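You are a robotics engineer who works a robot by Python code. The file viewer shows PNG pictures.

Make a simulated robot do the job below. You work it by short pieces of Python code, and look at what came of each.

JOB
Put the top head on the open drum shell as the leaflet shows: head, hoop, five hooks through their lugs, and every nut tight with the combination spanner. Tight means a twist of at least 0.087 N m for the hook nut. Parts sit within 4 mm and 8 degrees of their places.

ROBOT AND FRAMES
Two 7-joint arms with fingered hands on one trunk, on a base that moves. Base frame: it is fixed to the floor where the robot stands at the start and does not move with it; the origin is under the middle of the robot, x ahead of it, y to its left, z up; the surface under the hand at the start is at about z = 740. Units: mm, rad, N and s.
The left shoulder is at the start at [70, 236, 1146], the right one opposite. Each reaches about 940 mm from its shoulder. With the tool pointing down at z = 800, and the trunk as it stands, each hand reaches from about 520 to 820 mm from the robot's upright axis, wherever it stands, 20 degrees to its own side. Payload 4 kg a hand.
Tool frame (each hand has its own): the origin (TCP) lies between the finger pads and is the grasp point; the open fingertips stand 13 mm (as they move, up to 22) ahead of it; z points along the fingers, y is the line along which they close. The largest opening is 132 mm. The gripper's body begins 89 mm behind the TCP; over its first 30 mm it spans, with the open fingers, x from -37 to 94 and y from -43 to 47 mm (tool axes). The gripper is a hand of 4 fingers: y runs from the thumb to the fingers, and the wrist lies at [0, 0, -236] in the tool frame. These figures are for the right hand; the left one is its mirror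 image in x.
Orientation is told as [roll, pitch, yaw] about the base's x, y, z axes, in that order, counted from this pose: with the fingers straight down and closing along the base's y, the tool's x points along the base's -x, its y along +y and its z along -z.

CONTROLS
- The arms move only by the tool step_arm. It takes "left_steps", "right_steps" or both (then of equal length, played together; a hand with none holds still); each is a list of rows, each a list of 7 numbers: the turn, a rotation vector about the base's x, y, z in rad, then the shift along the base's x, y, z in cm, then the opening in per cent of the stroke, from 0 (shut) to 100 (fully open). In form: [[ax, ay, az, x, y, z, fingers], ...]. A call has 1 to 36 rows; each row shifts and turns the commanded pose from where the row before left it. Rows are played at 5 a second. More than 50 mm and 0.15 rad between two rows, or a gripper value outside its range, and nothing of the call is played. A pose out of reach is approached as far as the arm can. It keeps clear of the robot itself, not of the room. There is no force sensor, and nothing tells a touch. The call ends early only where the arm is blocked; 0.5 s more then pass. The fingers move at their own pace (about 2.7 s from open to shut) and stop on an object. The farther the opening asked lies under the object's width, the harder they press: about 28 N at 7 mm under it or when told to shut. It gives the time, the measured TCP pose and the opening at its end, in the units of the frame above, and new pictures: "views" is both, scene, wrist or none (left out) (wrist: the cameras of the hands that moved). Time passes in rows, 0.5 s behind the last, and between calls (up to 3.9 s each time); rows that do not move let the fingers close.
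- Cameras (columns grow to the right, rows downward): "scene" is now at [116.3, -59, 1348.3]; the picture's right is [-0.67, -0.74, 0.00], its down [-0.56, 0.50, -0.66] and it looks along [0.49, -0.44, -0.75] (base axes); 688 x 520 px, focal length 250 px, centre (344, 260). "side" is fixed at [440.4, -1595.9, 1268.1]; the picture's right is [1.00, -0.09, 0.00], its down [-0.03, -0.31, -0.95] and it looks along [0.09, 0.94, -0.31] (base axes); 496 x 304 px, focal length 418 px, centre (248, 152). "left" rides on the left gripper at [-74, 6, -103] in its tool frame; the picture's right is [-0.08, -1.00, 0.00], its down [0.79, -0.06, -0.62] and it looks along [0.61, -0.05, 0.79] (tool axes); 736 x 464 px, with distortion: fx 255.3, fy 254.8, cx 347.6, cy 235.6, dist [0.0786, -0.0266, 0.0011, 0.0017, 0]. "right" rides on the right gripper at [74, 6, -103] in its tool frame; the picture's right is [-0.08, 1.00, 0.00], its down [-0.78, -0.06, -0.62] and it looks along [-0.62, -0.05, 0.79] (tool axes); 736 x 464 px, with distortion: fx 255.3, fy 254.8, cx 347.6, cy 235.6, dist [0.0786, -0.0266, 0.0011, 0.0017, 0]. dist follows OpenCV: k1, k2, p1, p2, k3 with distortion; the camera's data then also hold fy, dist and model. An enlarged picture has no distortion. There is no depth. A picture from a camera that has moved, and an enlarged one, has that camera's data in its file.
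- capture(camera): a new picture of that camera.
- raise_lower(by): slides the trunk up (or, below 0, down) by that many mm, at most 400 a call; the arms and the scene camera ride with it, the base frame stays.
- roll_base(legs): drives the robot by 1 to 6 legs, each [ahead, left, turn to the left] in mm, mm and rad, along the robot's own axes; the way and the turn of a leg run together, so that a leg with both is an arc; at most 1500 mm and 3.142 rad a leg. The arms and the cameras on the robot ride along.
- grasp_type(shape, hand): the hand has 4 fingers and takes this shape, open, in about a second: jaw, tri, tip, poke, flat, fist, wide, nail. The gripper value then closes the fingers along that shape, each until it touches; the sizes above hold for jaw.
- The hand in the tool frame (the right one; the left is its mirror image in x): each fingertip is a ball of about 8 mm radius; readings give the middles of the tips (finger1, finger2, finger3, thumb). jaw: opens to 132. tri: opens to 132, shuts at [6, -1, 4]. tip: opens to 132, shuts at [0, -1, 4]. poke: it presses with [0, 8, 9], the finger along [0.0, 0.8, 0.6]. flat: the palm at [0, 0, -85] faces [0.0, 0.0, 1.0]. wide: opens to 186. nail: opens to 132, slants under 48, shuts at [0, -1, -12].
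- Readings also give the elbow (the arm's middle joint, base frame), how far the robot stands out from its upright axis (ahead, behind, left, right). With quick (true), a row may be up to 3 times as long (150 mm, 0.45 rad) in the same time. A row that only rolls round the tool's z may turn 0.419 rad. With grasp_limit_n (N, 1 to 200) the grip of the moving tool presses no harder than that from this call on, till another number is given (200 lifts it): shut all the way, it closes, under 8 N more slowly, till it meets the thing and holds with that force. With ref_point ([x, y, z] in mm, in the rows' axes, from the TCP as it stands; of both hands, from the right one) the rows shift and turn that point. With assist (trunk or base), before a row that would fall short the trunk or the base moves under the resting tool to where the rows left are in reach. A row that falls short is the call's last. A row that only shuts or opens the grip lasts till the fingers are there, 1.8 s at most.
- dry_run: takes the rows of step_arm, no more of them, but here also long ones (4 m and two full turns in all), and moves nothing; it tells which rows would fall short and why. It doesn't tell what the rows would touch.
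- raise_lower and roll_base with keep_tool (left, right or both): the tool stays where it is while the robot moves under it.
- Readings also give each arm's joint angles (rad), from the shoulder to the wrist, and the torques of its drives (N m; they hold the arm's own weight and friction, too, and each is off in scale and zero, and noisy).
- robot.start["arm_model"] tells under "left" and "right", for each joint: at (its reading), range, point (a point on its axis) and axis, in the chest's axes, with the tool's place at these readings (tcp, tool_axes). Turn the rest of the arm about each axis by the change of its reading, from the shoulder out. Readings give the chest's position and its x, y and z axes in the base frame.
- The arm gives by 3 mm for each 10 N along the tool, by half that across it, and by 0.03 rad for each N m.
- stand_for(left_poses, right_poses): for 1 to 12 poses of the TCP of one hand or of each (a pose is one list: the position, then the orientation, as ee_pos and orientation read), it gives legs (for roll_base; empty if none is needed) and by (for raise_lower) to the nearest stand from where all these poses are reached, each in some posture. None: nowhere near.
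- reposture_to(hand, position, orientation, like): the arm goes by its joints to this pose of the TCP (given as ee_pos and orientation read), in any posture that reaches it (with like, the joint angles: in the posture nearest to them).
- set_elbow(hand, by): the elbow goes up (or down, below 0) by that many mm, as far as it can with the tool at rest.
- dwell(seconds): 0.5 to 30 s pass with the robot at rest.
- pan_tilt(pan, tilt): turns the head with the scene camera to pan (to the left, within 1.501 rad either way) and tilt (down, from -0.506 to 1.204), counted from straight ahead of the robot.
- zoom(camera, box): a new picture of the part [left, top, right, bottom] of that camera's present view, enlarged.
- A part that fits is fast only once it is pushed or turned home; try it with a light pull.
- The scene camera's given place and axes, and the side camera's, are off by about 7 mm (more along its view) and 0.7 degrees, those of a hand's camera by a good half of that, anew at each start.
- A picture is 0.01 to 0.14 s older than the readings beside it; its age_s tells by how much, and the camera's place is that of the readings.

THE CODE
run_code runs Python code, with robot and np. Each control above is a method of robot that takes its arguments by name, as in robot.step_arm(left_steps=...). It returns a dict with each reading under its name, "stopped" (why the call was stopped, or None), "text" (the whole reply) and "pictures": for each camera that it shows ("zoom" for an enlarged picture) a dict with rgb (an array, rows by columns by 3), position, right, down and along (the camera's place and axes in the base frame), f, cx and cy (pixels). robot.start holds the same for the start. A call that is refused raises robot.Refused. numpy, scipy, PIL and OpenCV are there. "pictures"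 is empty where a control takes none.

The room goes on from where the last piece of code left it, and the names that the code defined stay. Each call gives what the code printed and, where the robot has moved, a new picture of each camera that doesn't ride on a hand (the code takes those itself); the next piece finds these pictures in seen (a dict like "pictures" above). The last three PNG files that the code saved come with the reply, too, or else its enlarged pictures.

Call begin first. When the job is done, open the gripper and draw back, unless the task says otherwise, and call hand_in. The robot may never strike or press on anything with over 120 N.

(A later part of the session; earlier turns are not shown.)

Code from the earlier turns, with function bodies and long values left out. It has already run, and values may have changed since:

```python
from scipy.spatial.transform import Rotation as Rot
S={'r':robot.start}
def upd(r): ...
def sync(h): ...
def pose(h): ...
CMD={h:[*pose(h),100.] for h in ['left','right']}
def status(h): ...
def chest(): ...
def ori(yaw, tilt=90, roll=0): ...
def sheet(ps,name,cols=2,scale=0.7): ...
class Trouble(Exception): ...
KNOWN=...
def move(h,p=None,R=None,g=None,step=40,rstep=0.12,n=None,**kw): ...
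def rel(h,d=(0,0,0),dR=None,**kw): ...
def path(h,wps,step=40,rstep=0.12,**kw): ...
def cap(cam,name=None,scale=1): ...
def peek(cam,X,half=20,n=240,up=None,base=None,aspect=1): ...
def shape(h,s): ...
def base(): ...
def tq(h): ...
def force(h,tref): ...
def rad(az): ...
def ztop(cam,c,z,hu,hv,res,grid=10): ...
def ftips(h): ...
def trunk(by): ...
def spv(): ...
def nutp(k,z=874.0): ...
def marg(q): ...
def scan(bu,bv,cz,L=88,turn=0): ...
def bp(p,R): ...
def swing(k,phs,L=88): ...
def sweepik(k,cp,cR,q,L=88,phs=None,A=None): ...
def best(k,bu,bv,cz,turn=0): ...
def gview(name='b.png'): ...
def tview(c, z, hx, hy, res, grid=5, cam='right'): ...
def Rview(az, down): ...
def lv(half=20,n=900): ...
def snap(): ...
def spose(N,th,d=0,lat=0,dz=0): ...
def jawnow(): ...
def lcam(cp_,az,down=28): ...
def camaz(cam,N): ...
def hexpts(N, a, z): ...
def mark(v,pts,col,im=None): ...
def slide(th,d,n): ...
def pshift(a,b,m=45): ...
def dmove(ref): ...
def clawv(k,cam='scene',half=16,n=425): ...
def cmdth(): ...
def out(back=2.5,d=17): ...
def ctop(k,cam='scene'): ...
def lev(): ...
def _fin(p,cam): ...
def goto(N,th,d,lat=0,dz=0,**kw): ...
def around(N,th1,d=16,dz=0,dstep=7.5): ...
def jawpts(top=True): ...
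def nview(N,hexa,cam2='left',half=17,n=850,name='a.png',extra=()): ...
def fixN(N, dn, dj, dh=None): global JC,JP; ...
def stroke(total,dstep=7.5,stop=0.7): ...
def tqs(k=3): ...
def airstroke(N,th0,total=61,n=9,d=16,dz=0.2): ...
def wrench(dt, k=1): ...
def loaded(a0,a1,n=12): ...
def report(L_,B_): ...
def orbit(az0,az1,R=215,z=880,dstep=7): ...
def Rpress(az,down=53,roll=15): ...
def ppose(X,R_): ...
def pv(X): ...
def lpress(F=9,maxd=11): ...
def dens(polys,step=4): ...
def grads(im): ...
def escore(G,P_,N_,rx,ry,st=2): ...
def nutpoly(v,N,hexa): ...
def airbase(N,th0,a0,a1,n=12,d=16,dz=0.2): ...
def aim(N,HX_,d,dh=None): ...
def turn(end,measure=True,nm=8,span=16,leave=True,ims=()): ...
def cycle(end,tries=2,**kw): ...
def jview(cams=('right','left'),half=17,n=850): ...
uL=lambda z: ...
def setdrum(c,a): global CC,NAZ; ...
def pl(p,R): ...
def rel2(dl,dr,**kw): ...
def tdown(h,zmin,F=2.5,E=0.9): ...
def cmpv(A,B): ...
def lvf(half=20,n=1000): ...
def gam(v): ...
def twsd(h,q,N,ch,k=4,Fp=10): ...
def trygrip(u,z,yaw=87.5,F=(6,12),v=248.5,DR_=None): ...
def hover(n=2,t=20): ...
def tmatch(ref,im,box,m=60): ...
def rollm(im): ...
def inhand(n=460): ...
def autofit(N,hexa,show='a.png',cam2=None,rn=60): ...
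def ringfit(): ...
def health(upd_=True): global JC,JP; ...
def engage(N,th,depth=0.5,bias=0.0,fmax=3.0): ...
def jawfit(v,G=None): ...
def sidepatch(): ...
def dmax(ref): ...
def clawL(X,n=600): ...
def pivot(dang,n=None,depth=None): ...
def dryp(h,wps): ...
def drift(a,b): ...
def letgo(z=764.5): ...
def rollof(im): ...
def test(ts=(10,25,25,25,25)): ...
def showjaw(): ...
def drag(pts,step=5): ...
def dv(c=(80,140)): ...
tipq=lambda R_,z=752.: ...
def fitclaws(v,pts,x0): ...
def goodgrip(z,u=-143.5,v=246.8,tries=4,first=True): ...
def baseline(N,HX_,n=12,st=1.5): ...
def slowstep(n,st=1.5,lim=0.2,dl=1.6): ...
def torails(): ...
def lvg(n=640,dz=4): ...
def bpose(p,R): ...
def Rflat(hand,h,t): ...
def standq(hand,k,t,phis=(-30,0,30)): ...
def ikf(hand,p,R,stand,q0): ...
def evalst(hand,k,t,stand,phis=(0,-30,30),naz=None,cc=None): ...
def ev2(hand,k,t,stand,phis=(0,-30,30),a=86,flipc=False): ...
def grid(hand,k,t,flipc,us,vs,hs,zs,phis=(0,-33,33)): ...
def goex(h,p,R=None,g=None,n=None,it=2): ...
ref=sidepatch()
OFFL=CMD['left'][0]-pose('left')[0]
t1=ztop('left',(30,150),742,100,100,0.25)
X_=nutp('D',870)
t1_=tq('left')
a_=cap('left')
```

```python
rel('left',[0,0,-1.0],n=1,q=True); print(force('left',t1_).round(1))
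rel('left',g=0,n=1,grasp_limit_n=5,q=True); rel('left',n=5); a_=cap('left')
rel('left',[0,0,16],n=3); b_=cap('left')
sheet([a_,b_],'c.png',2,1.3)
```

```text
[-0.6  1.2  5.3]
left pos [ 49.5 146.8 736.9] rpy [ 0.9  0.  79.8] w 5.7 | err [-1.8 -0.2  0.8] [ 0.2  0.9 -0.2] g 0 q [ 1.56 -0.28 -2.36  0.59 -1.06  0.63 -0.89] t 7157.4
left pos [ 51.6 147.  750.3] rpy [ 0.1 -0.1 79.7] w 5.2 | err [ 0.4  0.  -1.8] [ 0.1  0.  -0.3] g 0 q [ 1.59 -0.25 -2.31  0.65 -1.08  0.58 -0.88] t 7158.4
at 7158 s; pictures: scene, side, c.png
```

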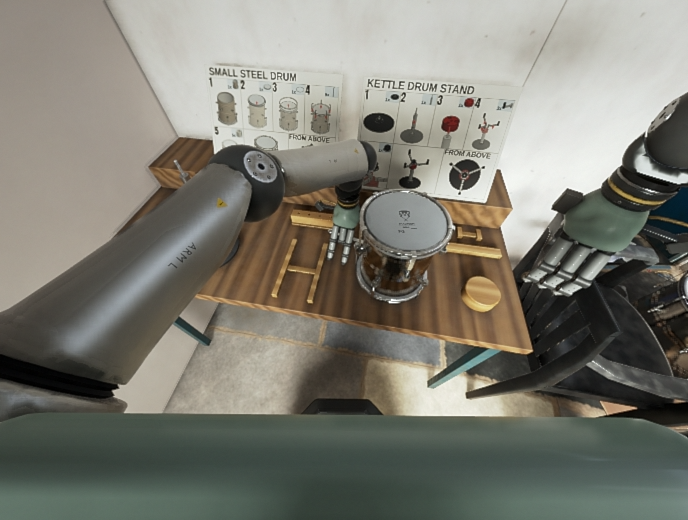

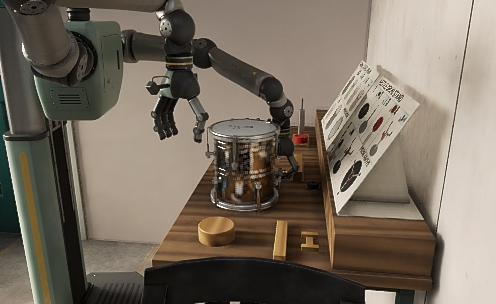

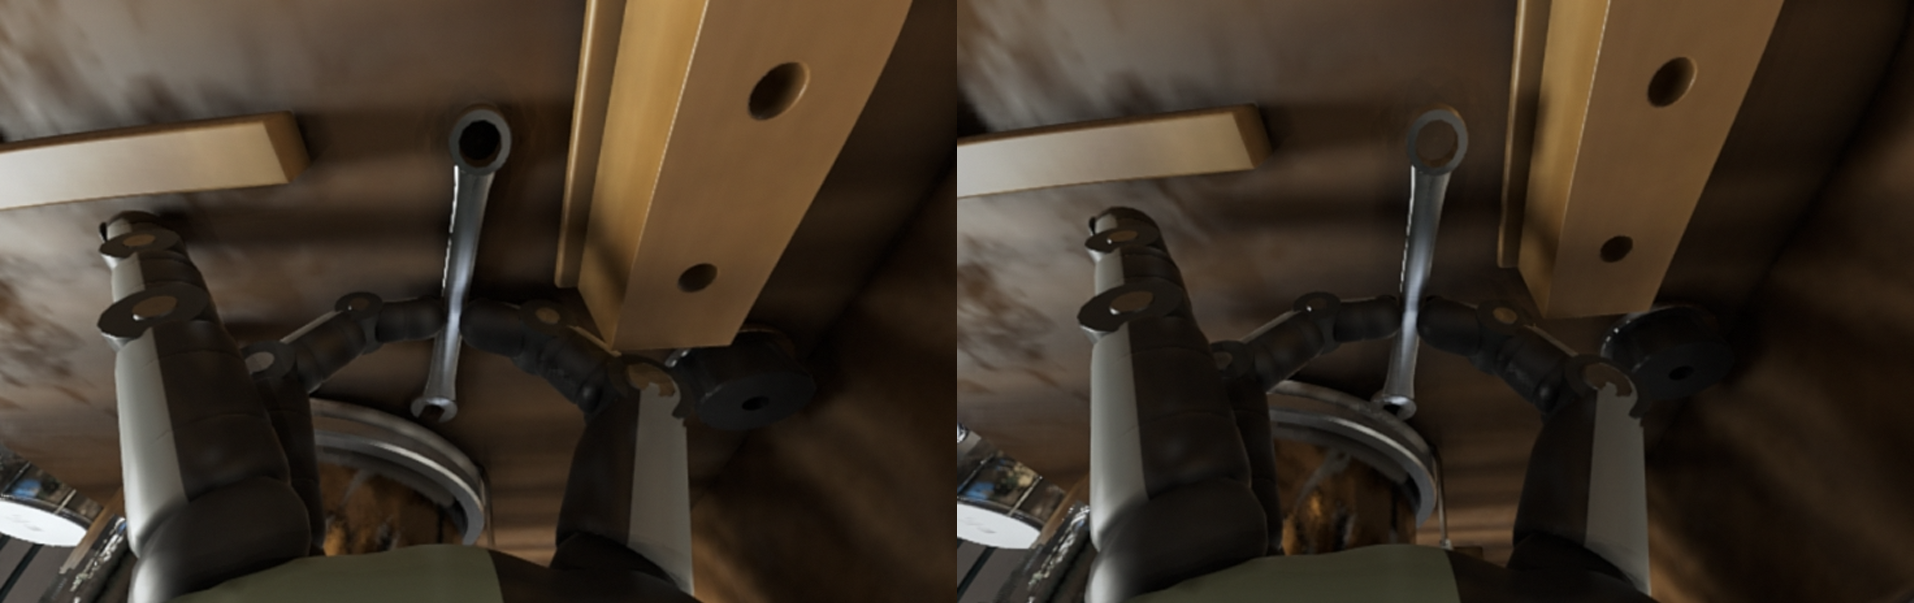

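```python
path('left',[([52,147,770],None,None,2),([52,165,792],None,None,2),([10,225,795],ori(70,90,0),None,None),([-60,270,795],ori(0,90,0),None,None),([-143,250,785],ori(-88,90,0),None,None),([-143,250,768],None,None,2)],step=30,rstep=0.13)
t1=ztop('left',(-143,255),767,70,100,0.25); sheet([t1],'b.png',1,1); sheet([cap('left')],'c.png',1,1.5)
```

```text
Traceback (most recent call last):
  File "code736", line 1, in <module>
    path('left',[([52,147,770],None,None,2),([52,165,792],None,None,2),([10,225,795],ori(70,90,0),None,None),([-60,270,795],ori(0,90,0),None,None),([-143,250,785],ori(-88,90,0),None,None),([-143,250,768],None,None,2)],step=30,rstep=0.13)
    ~~~~^^^^^^^^^^^^^^^^^^^^^^^^^^^^^^^^^^^^^^^^^^^^^^^^^^^^^^^^^^^^^^^^^^^^^^^^^^^^^^^^^^^^^^^^^^^^^^^^^^^^^^^^^^^^^^^^^^^^^^^^^^^^^^^^^^^^^^^^^^^^^^^^^^^^^^^^^^^^^^^^^^^^^^^^^^^^^^^^^^^^^^^^^^^^^^^^^^^^^^^^^^^^^^^^^^^^^^^^^^^^^^^^^^^^^
  File "code15", line 33, in path
    return play({h:rows},{h:st},**kw)
  File "code15", line 13, in play
    raise Trouble('dry: '+d['text'][:500])
Trouble: dry: left hand would fall short: row 28, 29 (row 28: joint 3, 7 at its end (1 is at the shoulder); short by 6.0 mm and 0.14 rad; another posture of the arm reaches the last pose; with assist the robot looks for a place from which the rows are in reach)
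left fingertips at the last pose, as now bent (base frame): [[592.0, -213.0, 770.0], [516.0, -175.0, 778.0], [602.0, -168.0, 771.0], [494.0, -171.0, 780.0]]
at 7158 s; pictures: scene, side
```

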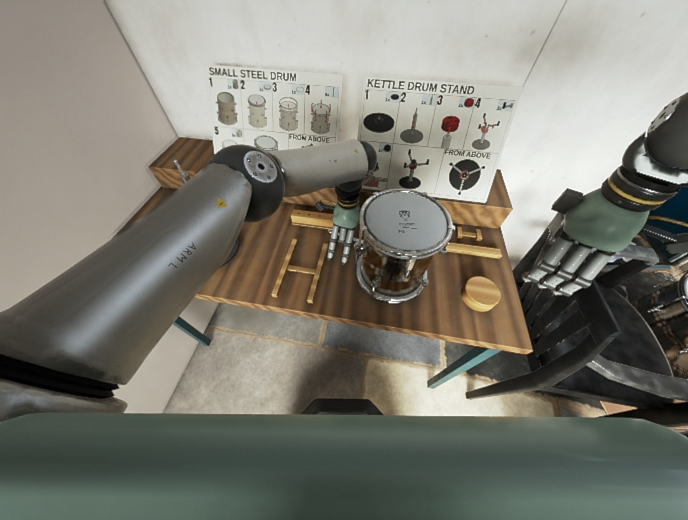

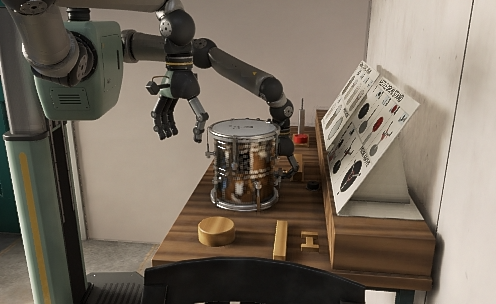

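```python
wp=[([52,147,770],None,None,2),([52,165,792],None,None,2),([10,235,795],ori(100,90,0),None,None),([-60,280,795],ori(180,90,0),None,None),([-143,250,785],ori(272,90,0),None,None),([-143,250,768],None,None,2)]
print(dryp('left',[w_[:2] for w_ in wp]))
path('left',wp,step=30,rstep=0.14)
t1=ztop('left',(-143,255),767,70,100,0.25); sheet([t1],'b.png',1,1); sheet([cap('left')],'c.png',1,1.5)
```

```text
every row is in reach
left pos [-141.4  250.6  766. ] rpy [ -0.2   0.1 -87.8] w 4.8 | err [ 1.6  0.6 -2. ] [0.1 0.2 0.2] g 0 q [ 1.67  0.48 -1.96  1.85 -1.22 -0.    2.78] t 7165.5
at 7166 s; pictures: scene, side, b.png, c.png
```

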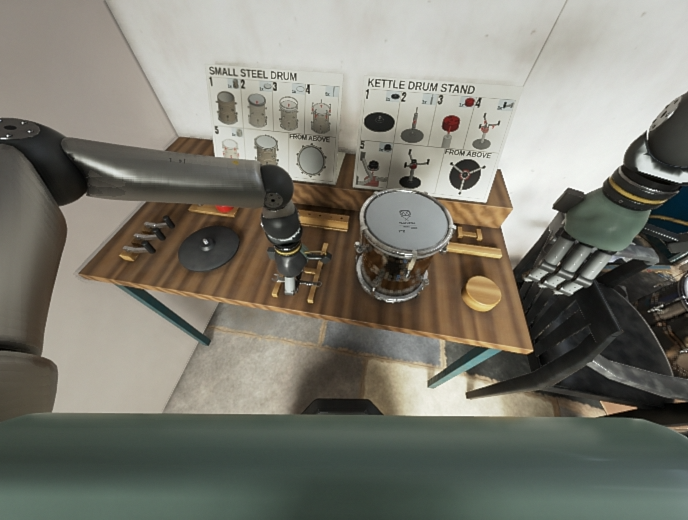

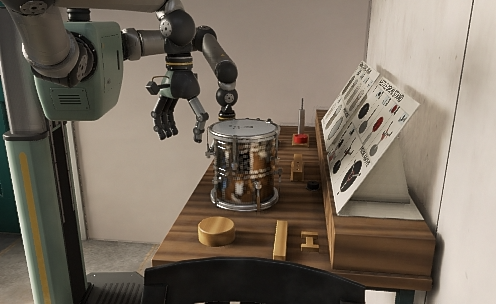

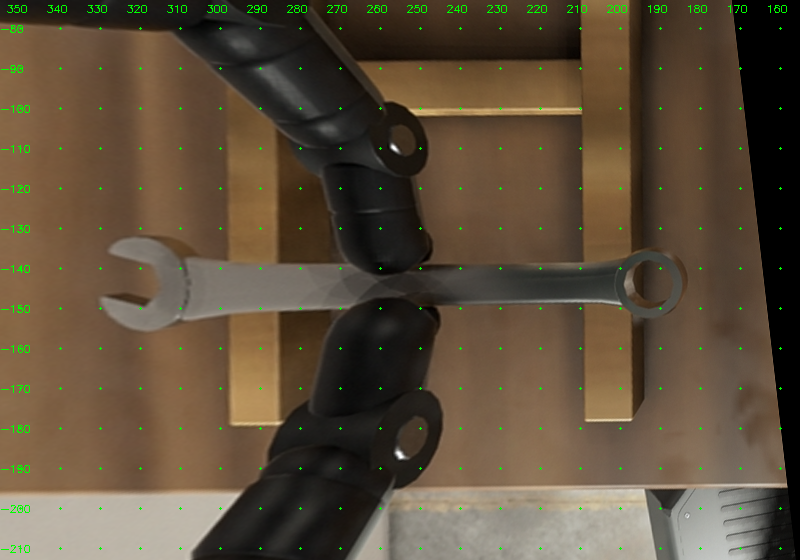

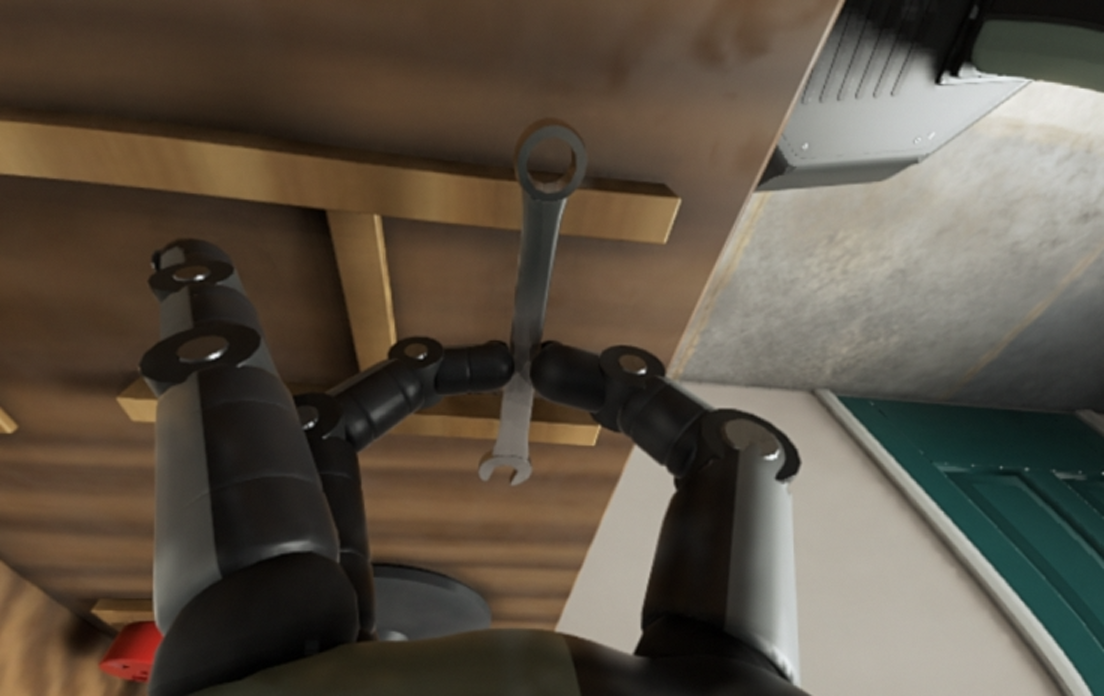

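```python
t1_=tq('left'); rel('left',[0,1.5,-10],n=3,q=True); print(pose('left')[0].round(1),force('left',t1_).round(1))
for i in range(4):
    rel('left',[0,0,-1],n=1,q=True); f_=force('left',t1_); print(pose('left')[0].round(1),f_.round(1))
    if pose('left')[0][2]<753.0: break
rel('left',g=18,n=1,q=True); rel('left',[0,0,30],n=3,q=True)
t1=ztop('left',(-143,255),759,70,100,0.25); sheet([t1],'b.png',1,1)
path('left',[([-143,280,860],ori(250,90,0),None,None),([-120,380,900],ori(150,90,0),None,None),([-100,450,920],ori(35,90,0),None,None)],rstep=0.15)
shape('left','jaw')
```

```text
[-142.4  251.4  757.7] [ 0.   0.1 -0.7]
[-141.6  252.   756.4] [-0.2  0.1  0.3]
[-142.1  251.5  754.9] [-0.5 -0.1  0.4]
[-142.4  251.8  755.3] [0.1 0.3 1.2]
[-141.3  250.7  753.8] [-0.4  0.5  1.2]
left pos [-100.1  450.8  917. ] rpy [ 0.   0.1 35.1] w 24.8 | err [-0.1  0.8 -3. ] [-0.1  0.1  0.1] g 18 q [ 2.19  0.73 -2.31  1.68 -1.22  0.41 -1.84] t 7178.0
at 7179 s; pictures: scene, side, b.png
```

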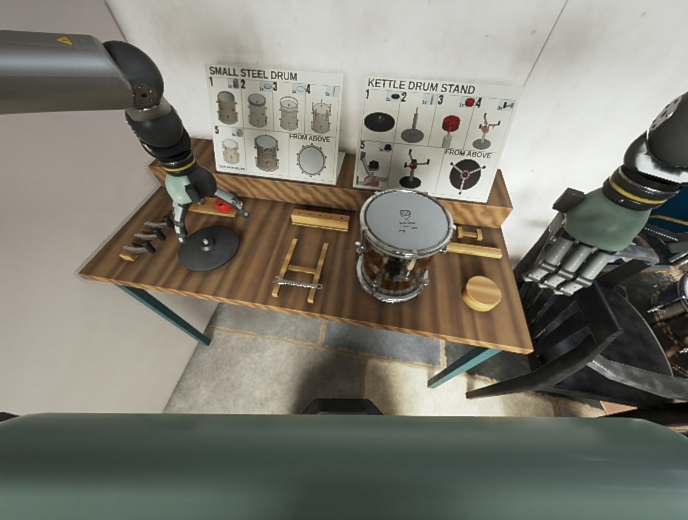

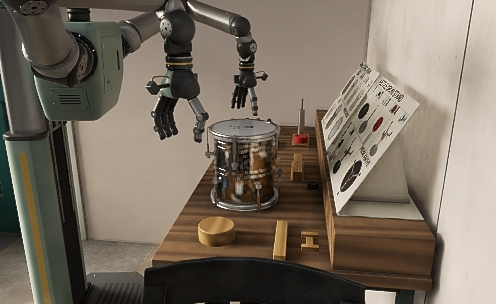

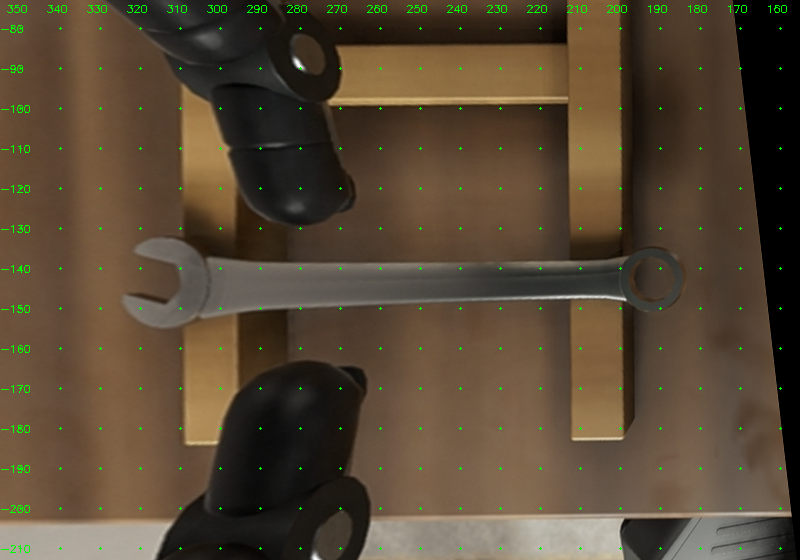

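```python
HH=30.; HP=np.array([-60,290,835.]); RLF=Rflat('left',HH,90)
print(dryp('left',[([-110,430,880],Rot.from_rotvec(Rot.from_matrix(RLF@ori(35,90,0).T).as_rotvec()/2).as_matrix()@ori(35,90,0)),(HP+rad(HH+90)*150,RLF),(HP,RLF)]))
print(ikf('left',HP,RLF,(*base()[0],base()[1],chest()[0][2]),[1.2,0.7,-1.4,1.5,-0.1,0.2,-2]))
print(ikf('right',HP-rad(HH)*28,ori(HH+180,90,0),(*base()[0],base()[1],chest()[0][2]),[1.8,0.1,-2.2,1.2,-1.1,0.4,-2.6]))
print(ikf('right',np.array([-143,257,752.]),ori(90,90,0),(*base()[0],base()[1],chest()[0][2]),[1.8,0.1,-2.2,1.2,-1.1,0.4,-0.6]))
print(dryp('right',[([-170,0,1060],ori(90,90,0)),([-150,250,1030],ori(90,90,0)),([-143,257,752],ori(90,90,0)),([-120,270,830],ori(150,90,0)),(HP-rad(HH)*28,ori(HH+180,90,0))]))
```

```text
every row is in reach
(array([ 0.782,  1.037, -1.453,  1.572,  0.219,  0.753, -2.09 ]), np.float64(0.000969918448268966), array([-467.908,  599.301, 1018.735]), array([-247.218,  520.823,  861.709]))
(array([ 1.825, -0.311, -2.084,  1.079, -1.142,  0.489, -2.057]), np.float64(0.0007063707217211211), array([-193.721,   16.262, 1227.37 ]), array([-120.802,  274.491, 1140.843]))
(array([ 1.632, -0.228, -1.997,  1.28 , -1.16 ,  0.183,  0.135]), np.float64(0.0004583904084527326), array([-173.204,   -6.749, 1169.229]), array([-156.99 ,  254.928, 1065.556]))
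every row is in reach
at 7179 s; pictures: scene, side
```

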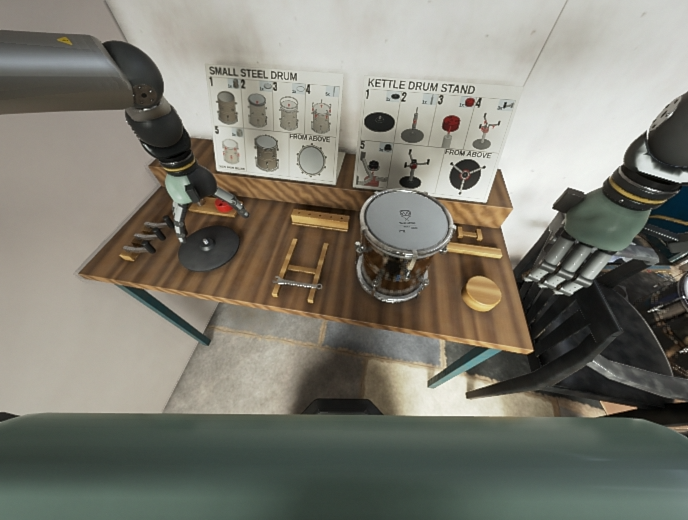

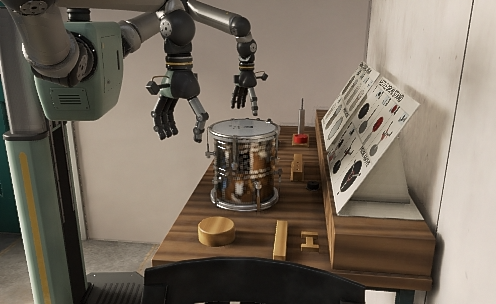

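```python
rel('left',g=20,n=1,q=True); rel('left',n=4,q=True)
Rm=Rot.from_rotvec(Rot.from_matrix(RLF@ori(35,90,0).T).as_rotvec()/2).as_matrix()@ori(35,90,0)
path('left',[([-110,430,890],Rm,None,None),(HP+rad(HH+90)*150+[0,0,20],RLF,None,None)])
shape('right','nail')
path('right',[([-170,0,1070],ori(100,90,0),4,None),([-110,250,1040],ori(160,90,0),None,None),(np.r_[(HP-rad(HH)*28)[:2],930],ori(HH+180,90,0),None,None),(HP-rad(HH)*28+[0,0,-4.5],None,None,None)],rstep=0.15)
move('left',HP+rad(HH+90)*55)
print(np.array(S['r']['left_fingertips']),np.array(S['r']['right_fingertips']))
sheet([cap('left'),cap('right')],'c.png',2,1.3); sheet([peek('scene',HP,90,700)],'b.png',1,1)
```

```text
left pos [-134.7  421.3  853.1] rpy [-90.1   0.5  30.1] w 26.6 | err [ 0.3  1.4 -1.9] [-0.3  0.4  0.1] g 20 q [ 1.04  1.25 -1.94  1.49  0.74  0.99 -1.74] t 7186.1
{'right hand out of reach, approached as far as the arm can': "row 20 (row 20: the arm would meet the robot's body; short by 7.0 mm and 0.052 rad)"}
right pos [-83.9 275.7 934.5] rpy [  -0.3   -0.1 -152.6] w 5.2 | err [  0.4  -0.3 104. ] [ 0.2  0.3 -2.6] g 4 q [ 2.15 -0.33 -2.22  1.2  -0.92  0.81 -1.83] t 7192.2
left pos [-86.9 339.2 832.7] rpy [-90.2   0.1  30.1] w 26.6 | err [ 0.6  1.5 -2.3] [-0.3 -0.   0.1] g 20 q [ 1.1   1.09 -2.    1.52  0.68  0.8  -1.83] t 7193.7
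[[-23.5  21.5   5.2]
 [ -0.1  21.2   5.4]
 [ 22.9  21.1   5.4]
 [  0.  -23.3   4.2]] [[ 23.1 102.2 -12.3]
 [ -0.4  10.2 -10.3]
 [-23.  101.8 -12.5]
 [  0.9 -12.  -11.5]]
at 7194 s; pictures: scene, side, c.png, b.png
```

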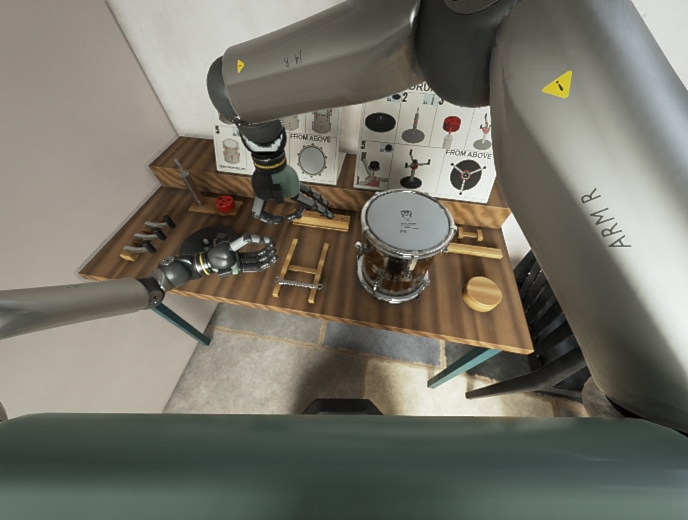

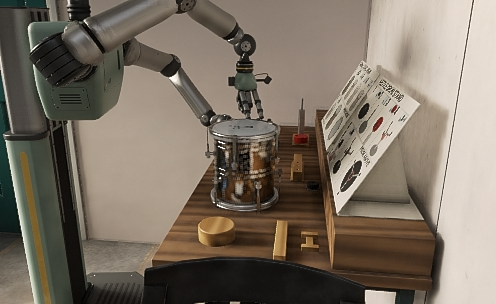

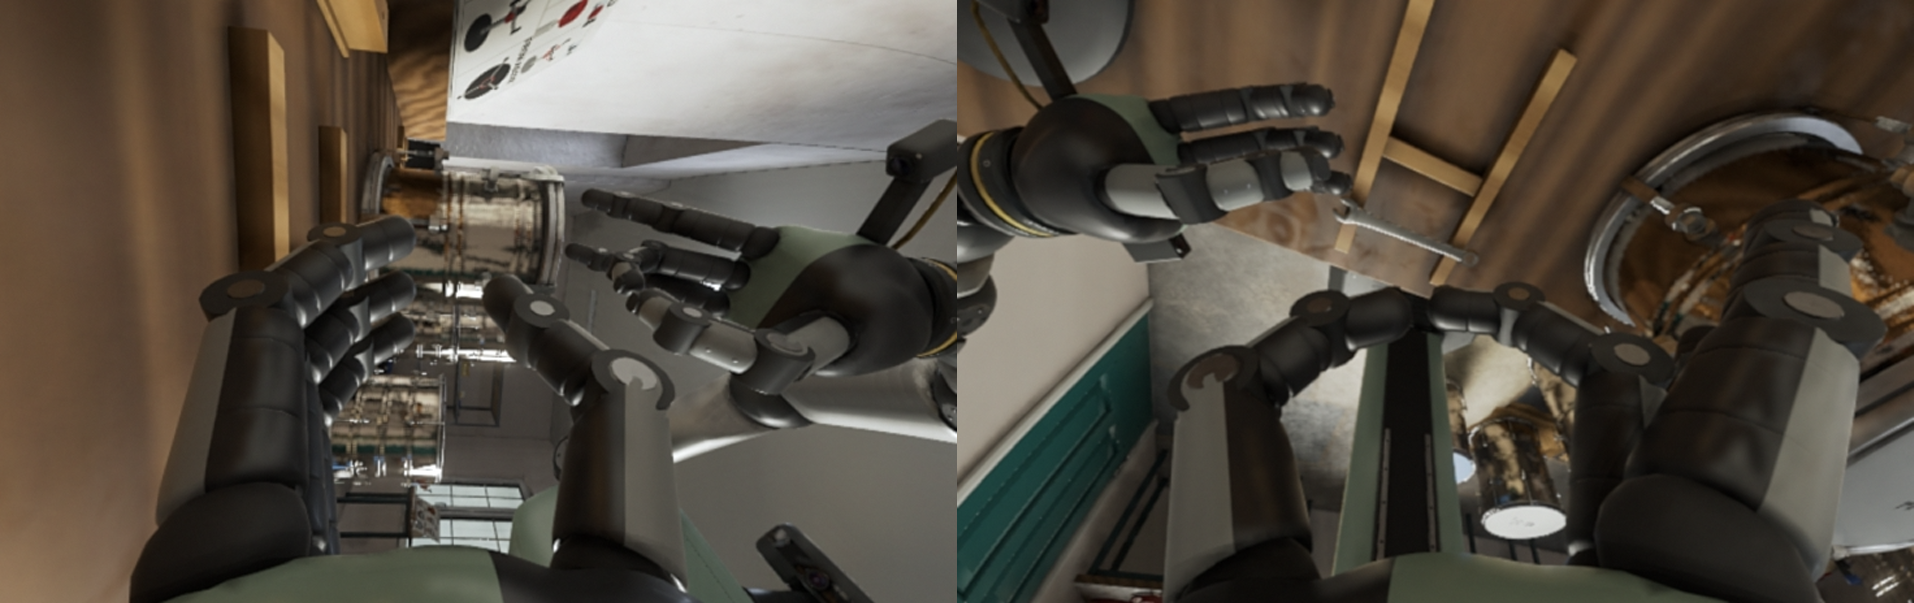

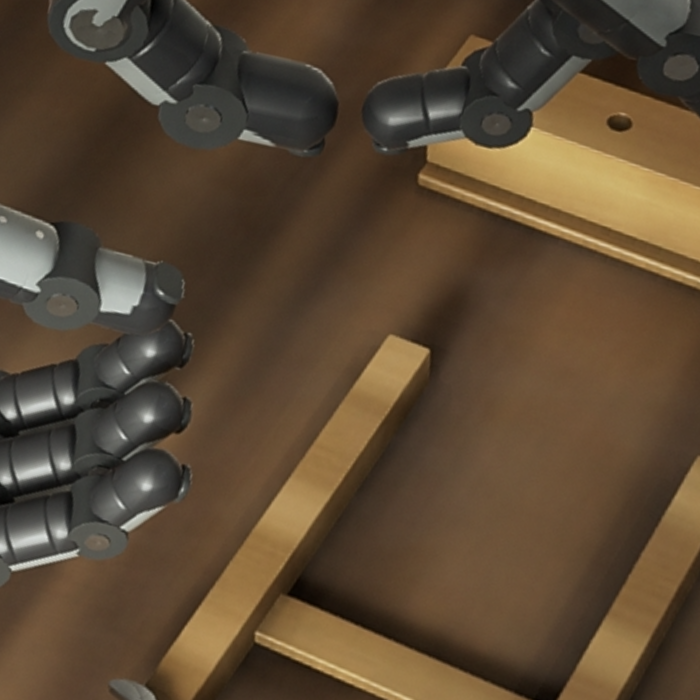

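```python
def play(rowsd,newd,check=True,q=False,**kw):
    N=len(next(iter(rowsd.values())))
    for i in range(0,N,36):
        args={h+'_steps':rowsd[h][i:i+36] for h in rowsd}
        if check:
            d=robot.dry_run(**args)
            if 'every row is in reach' not in d['text'] or 'would fall short' in d['text']:
                if i>0:
                    for h in rowsd: sync(h)
                raise Trouble('dry: '+d['text'][:500])
        r=upd(robot.step_arm(**args,**kw))
        extra={k:r[k] for k in r if k not in KNOWN}
        if r['stopped'] or any(('short' in k or 'out of reach' in k) for k in extra):
            for h in rowsd: sync(h); CMD[h][2]=args[h+'_steps'][-1][6]; status(h)
            raise Trouble(str(r['stopped'])+str(extra))
        if extra: print(extra)
    for h in rowsd:
        CMD[h]=newd[h]
        if not q: status(h)
    return r
sync('right'); rel('left',rad(HH+90)*30,q=True)
PRN=HP-rad(HH)*28+[0,0,-4.5]
move('right',np.r_[PRN[:2],870],ori(HH+177,90,0),q=True); print(goex('right',PRN,ori(HH+180,90,0))); status('right')
print(goex('left',HP+rad(HH+90)*45))
sheet([cap('left'),cap('right')],'c.png',2,1.3); sheet([peek('scene',HP,90,700)],'b.png',1,1)
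```

```text
[-85.  277.1 831.1]
right pos [-85.  277.1 831.1] rpy [   0.4    0.1 -150. ] w 5.2 | err [0.8 1.3 1.6] [-0.3 -0.3  0. ] g 4 q [ 1.86 -0.33 -2.14  1.1  -1.07  0.53 -2.  ] t 7197.1
[-81.6 328.  836.4]
at 7199 s; pictures: scene, side, c.png, b.png
```

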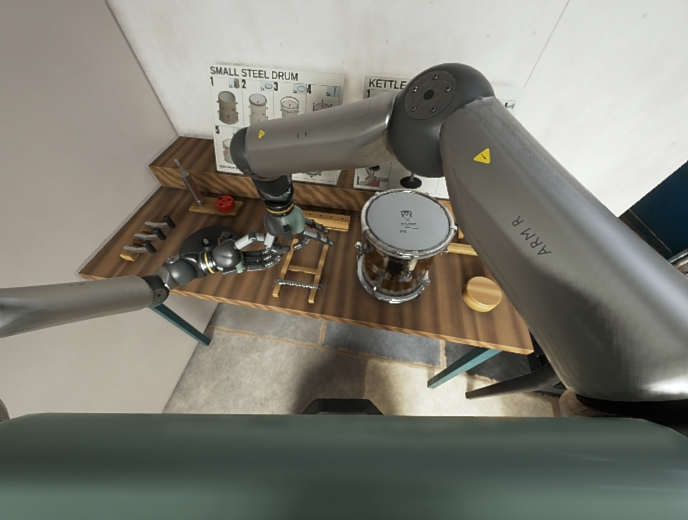

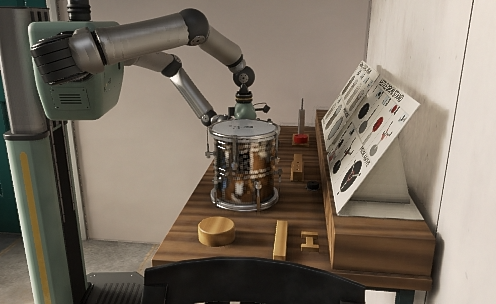

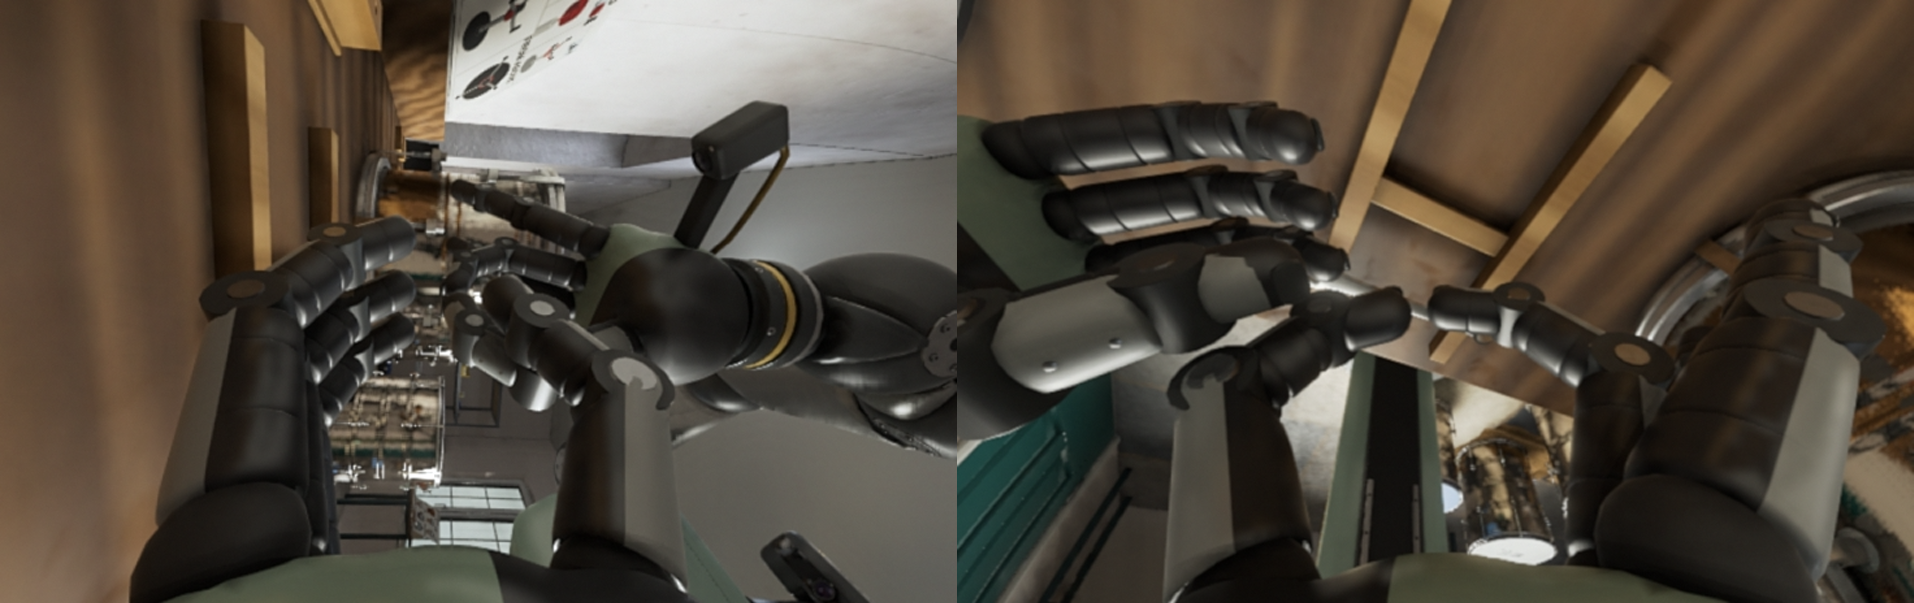

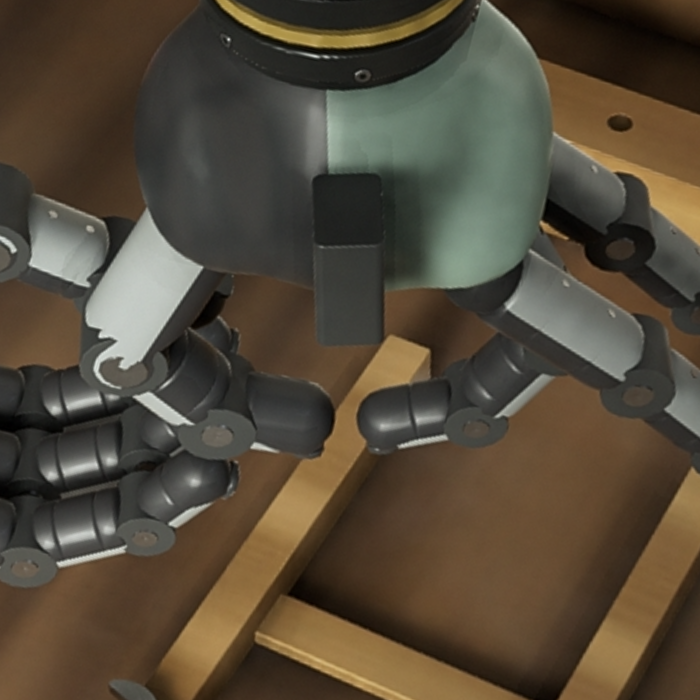

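```python
OFFL=CMD['left'][0]-pose('left')[0]; t1_=tq('left')
for d_ in (30,15,4.5):
    move('left',HP+rad(HH+90)*d_+OFFL,n=2,q=True); print(pose('left')[0].round(1),force('left',t1_).round(1),pose('right')[0].round(1))
FL=ftips('left'); FR=ftips('right'); vr=peek('right',HP,45,800,up=rad(HH)); vl=peek('left',HP,45,800); vs=peek('scene',HP,50,800)
sheet([mark(v_,FR,(255,0,0),mark(v_,FL,(0,255,0))) for v_ in (vr,vl)],'c.png',2,1); sheet([mark(vs,FR,(255,0,0),mark(vs,FL,(0,255,0)))],'b.png',1,1)
```

```text
[-74.9 315.4 834. ] [-0.2 -0.6  0.1] [-84.9 276.9 831. ]
[-66.8 303.5 833.7] [-1.2  1.6 -0.6] [-85.  277.  831.1]
[-62.1 293.9 834.3] [-0.5  0.4 -0.3] [-84.9 277.  831. ]
at 7201 s; pictures: scene, side, c.png, b.png
```

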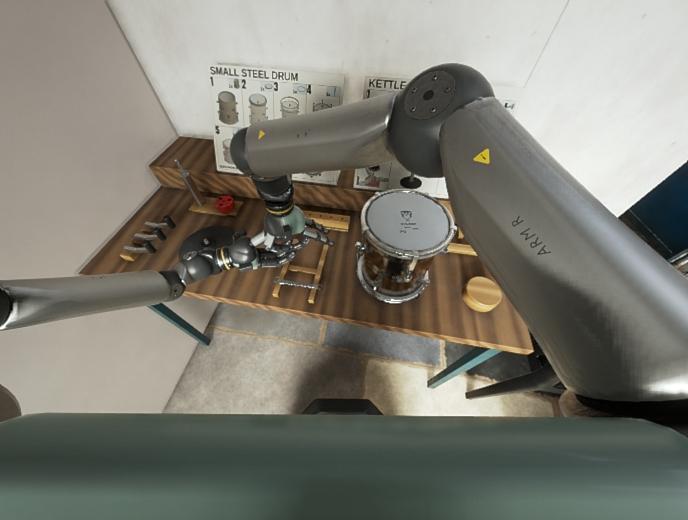

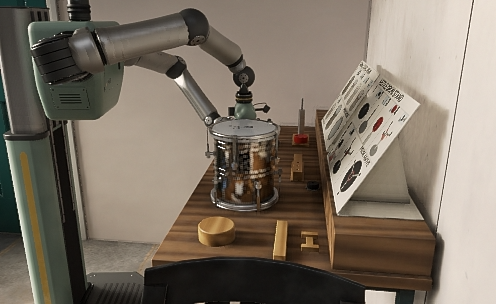

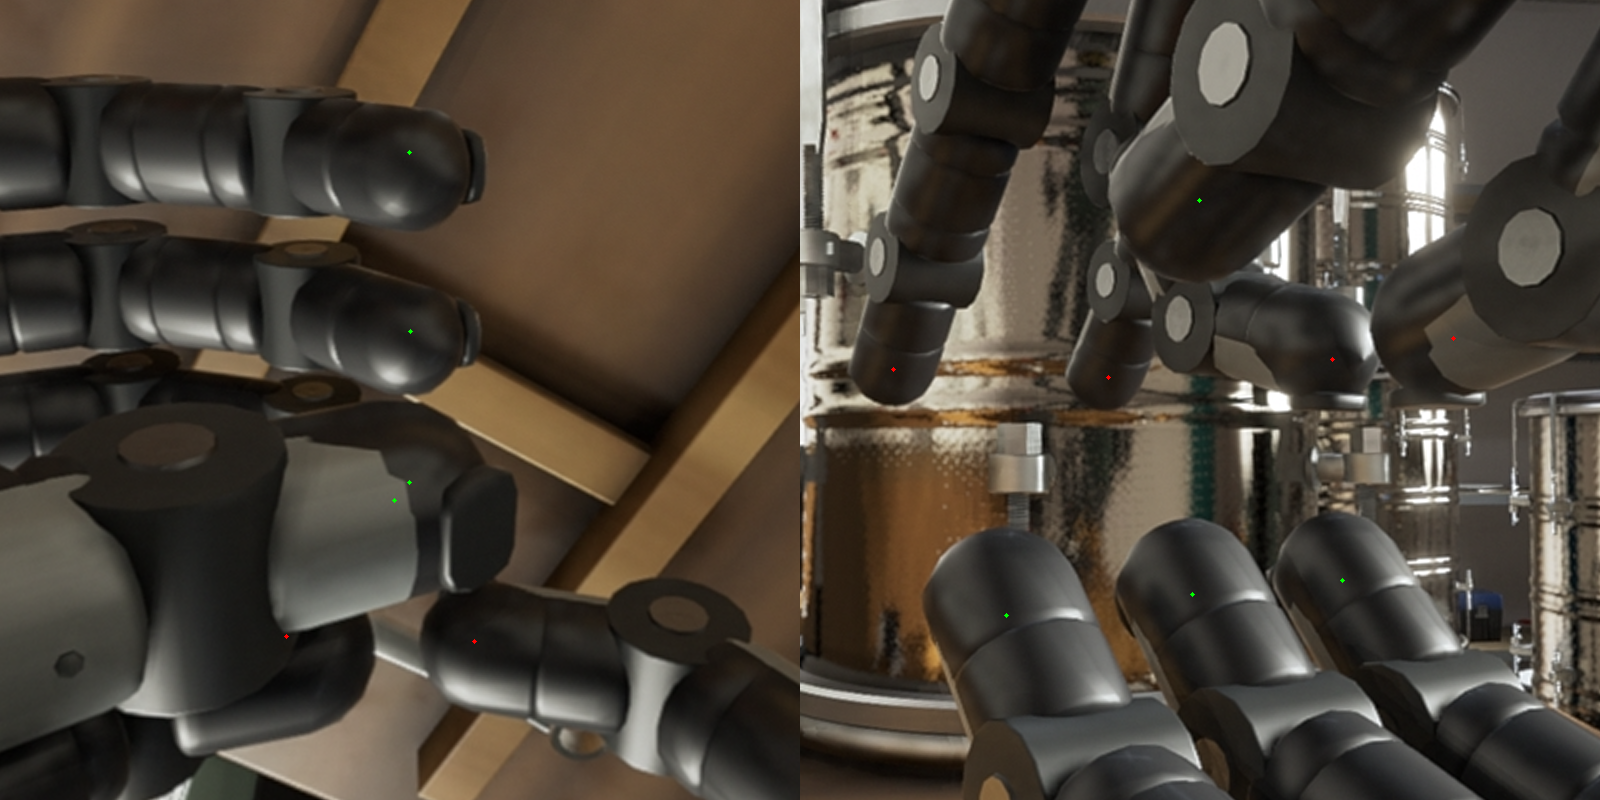

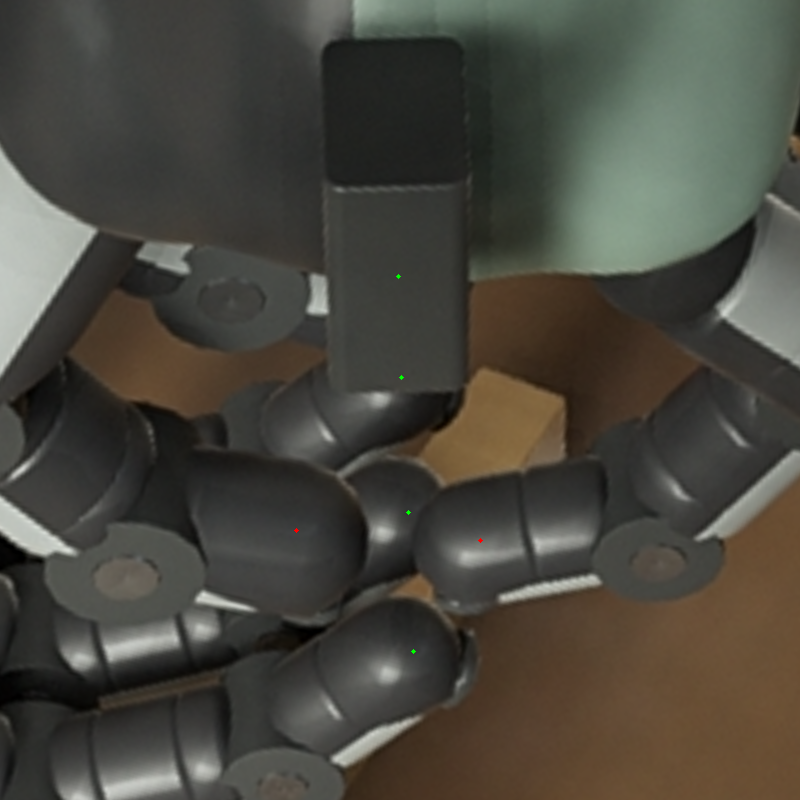

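```python
OFFL=CMD['left'][0]-pose('left')[0]
move('left',HP+rad(HH+90)*60+OFFL,q=True); move('left',HP+rad(HH+90)*170+[0,0,10],q=True)
path('right',[([-120,265,820],ori(150,90,0),16,None),([-143,257,785],ori(90,90,0),None,None)],rstep=0.15,q=True)
print(goex('right',[-143,257.5,775]))
t1=ztop('right',(-143,255),759,40,80,0.2); FR=ftips('right'); print(FR.round(1)); sheet([t1],'b.png',1,1); sheet([mark(v_:=peek('right',[-143,257,760],40,700,up=[0,1,0]),np.r_[FR,[[(FR[1,0]+FR[3,0])/2,257,759]]],(255,0,0))],'c.png',1,1)
```

```text
[-142.7  259.   776.5]
[[-244.7  235.7  789.8]
 [-160.8  259.3  787.1]
 [-244.4  281.8  789.7]
 [-122.2  258.6  789.2]]
at 7208 s; pictures: scene, side, b.png, c.png
```

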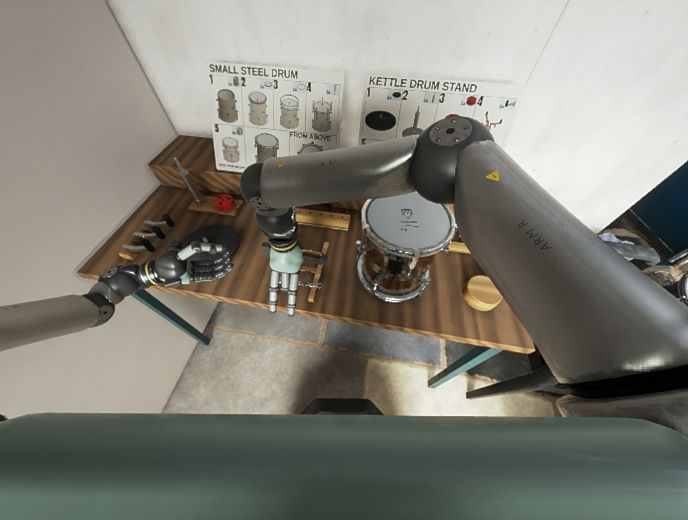

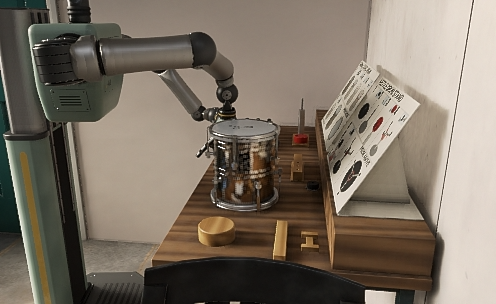

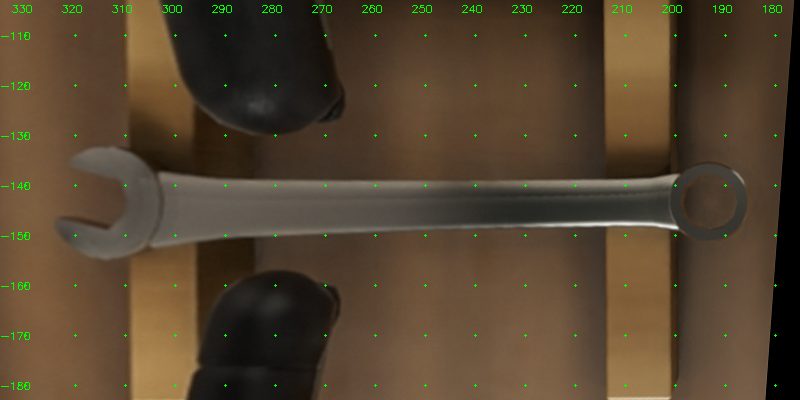

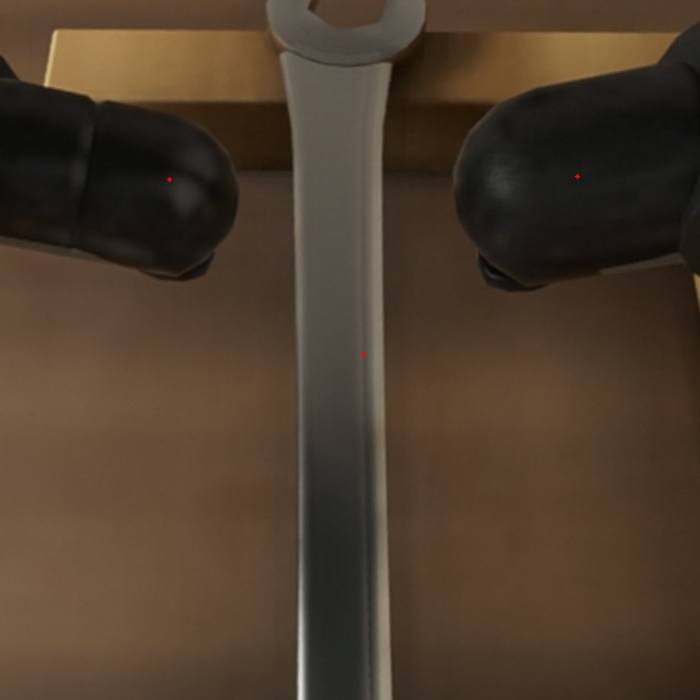

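```python
print(goex('right',[-143.3,257.3,752.3],n=4))
rel('right',g=0,n=1,grasp_limit_n=5,q=True); rel('right',n=3); 
rel('right',[0,0,16],n=3); b_=cap('right'); X_=pose('right')[0]+[0,0,5]
sheet([b_],'c.png',1,1.3); sheet([peek('left',X_,45,450,aspect=2),peek('scene',X_,45,450,aspect=2)],'b.png',1,1)
```

```text
[-142.9  258.4  752. ]
right pos [-143.1  256.8  753.2] rpy [ 0.4  0.3 90.2] w 5.1 | err [0.5 0.2 2.5] [-0.3  0.4  0.2] g 0 q [ 1.62 -0.22 -1.96  1.27 -1.21  0.17  0.11] t 7212.5
right pos [-143.   256.3  766.1] rpy [ 0.5  0.3 90.2] w 4.6 | err [ 0.6 -0.3 -0.6] [-0.3  0.5  0.2] g 0 q [ 1.65 -0.22 -1.93  1.28 -1.23  0.18  0.12] t 7213.4
at 7213 s; pictures: scene, side, c.png, b.png
```

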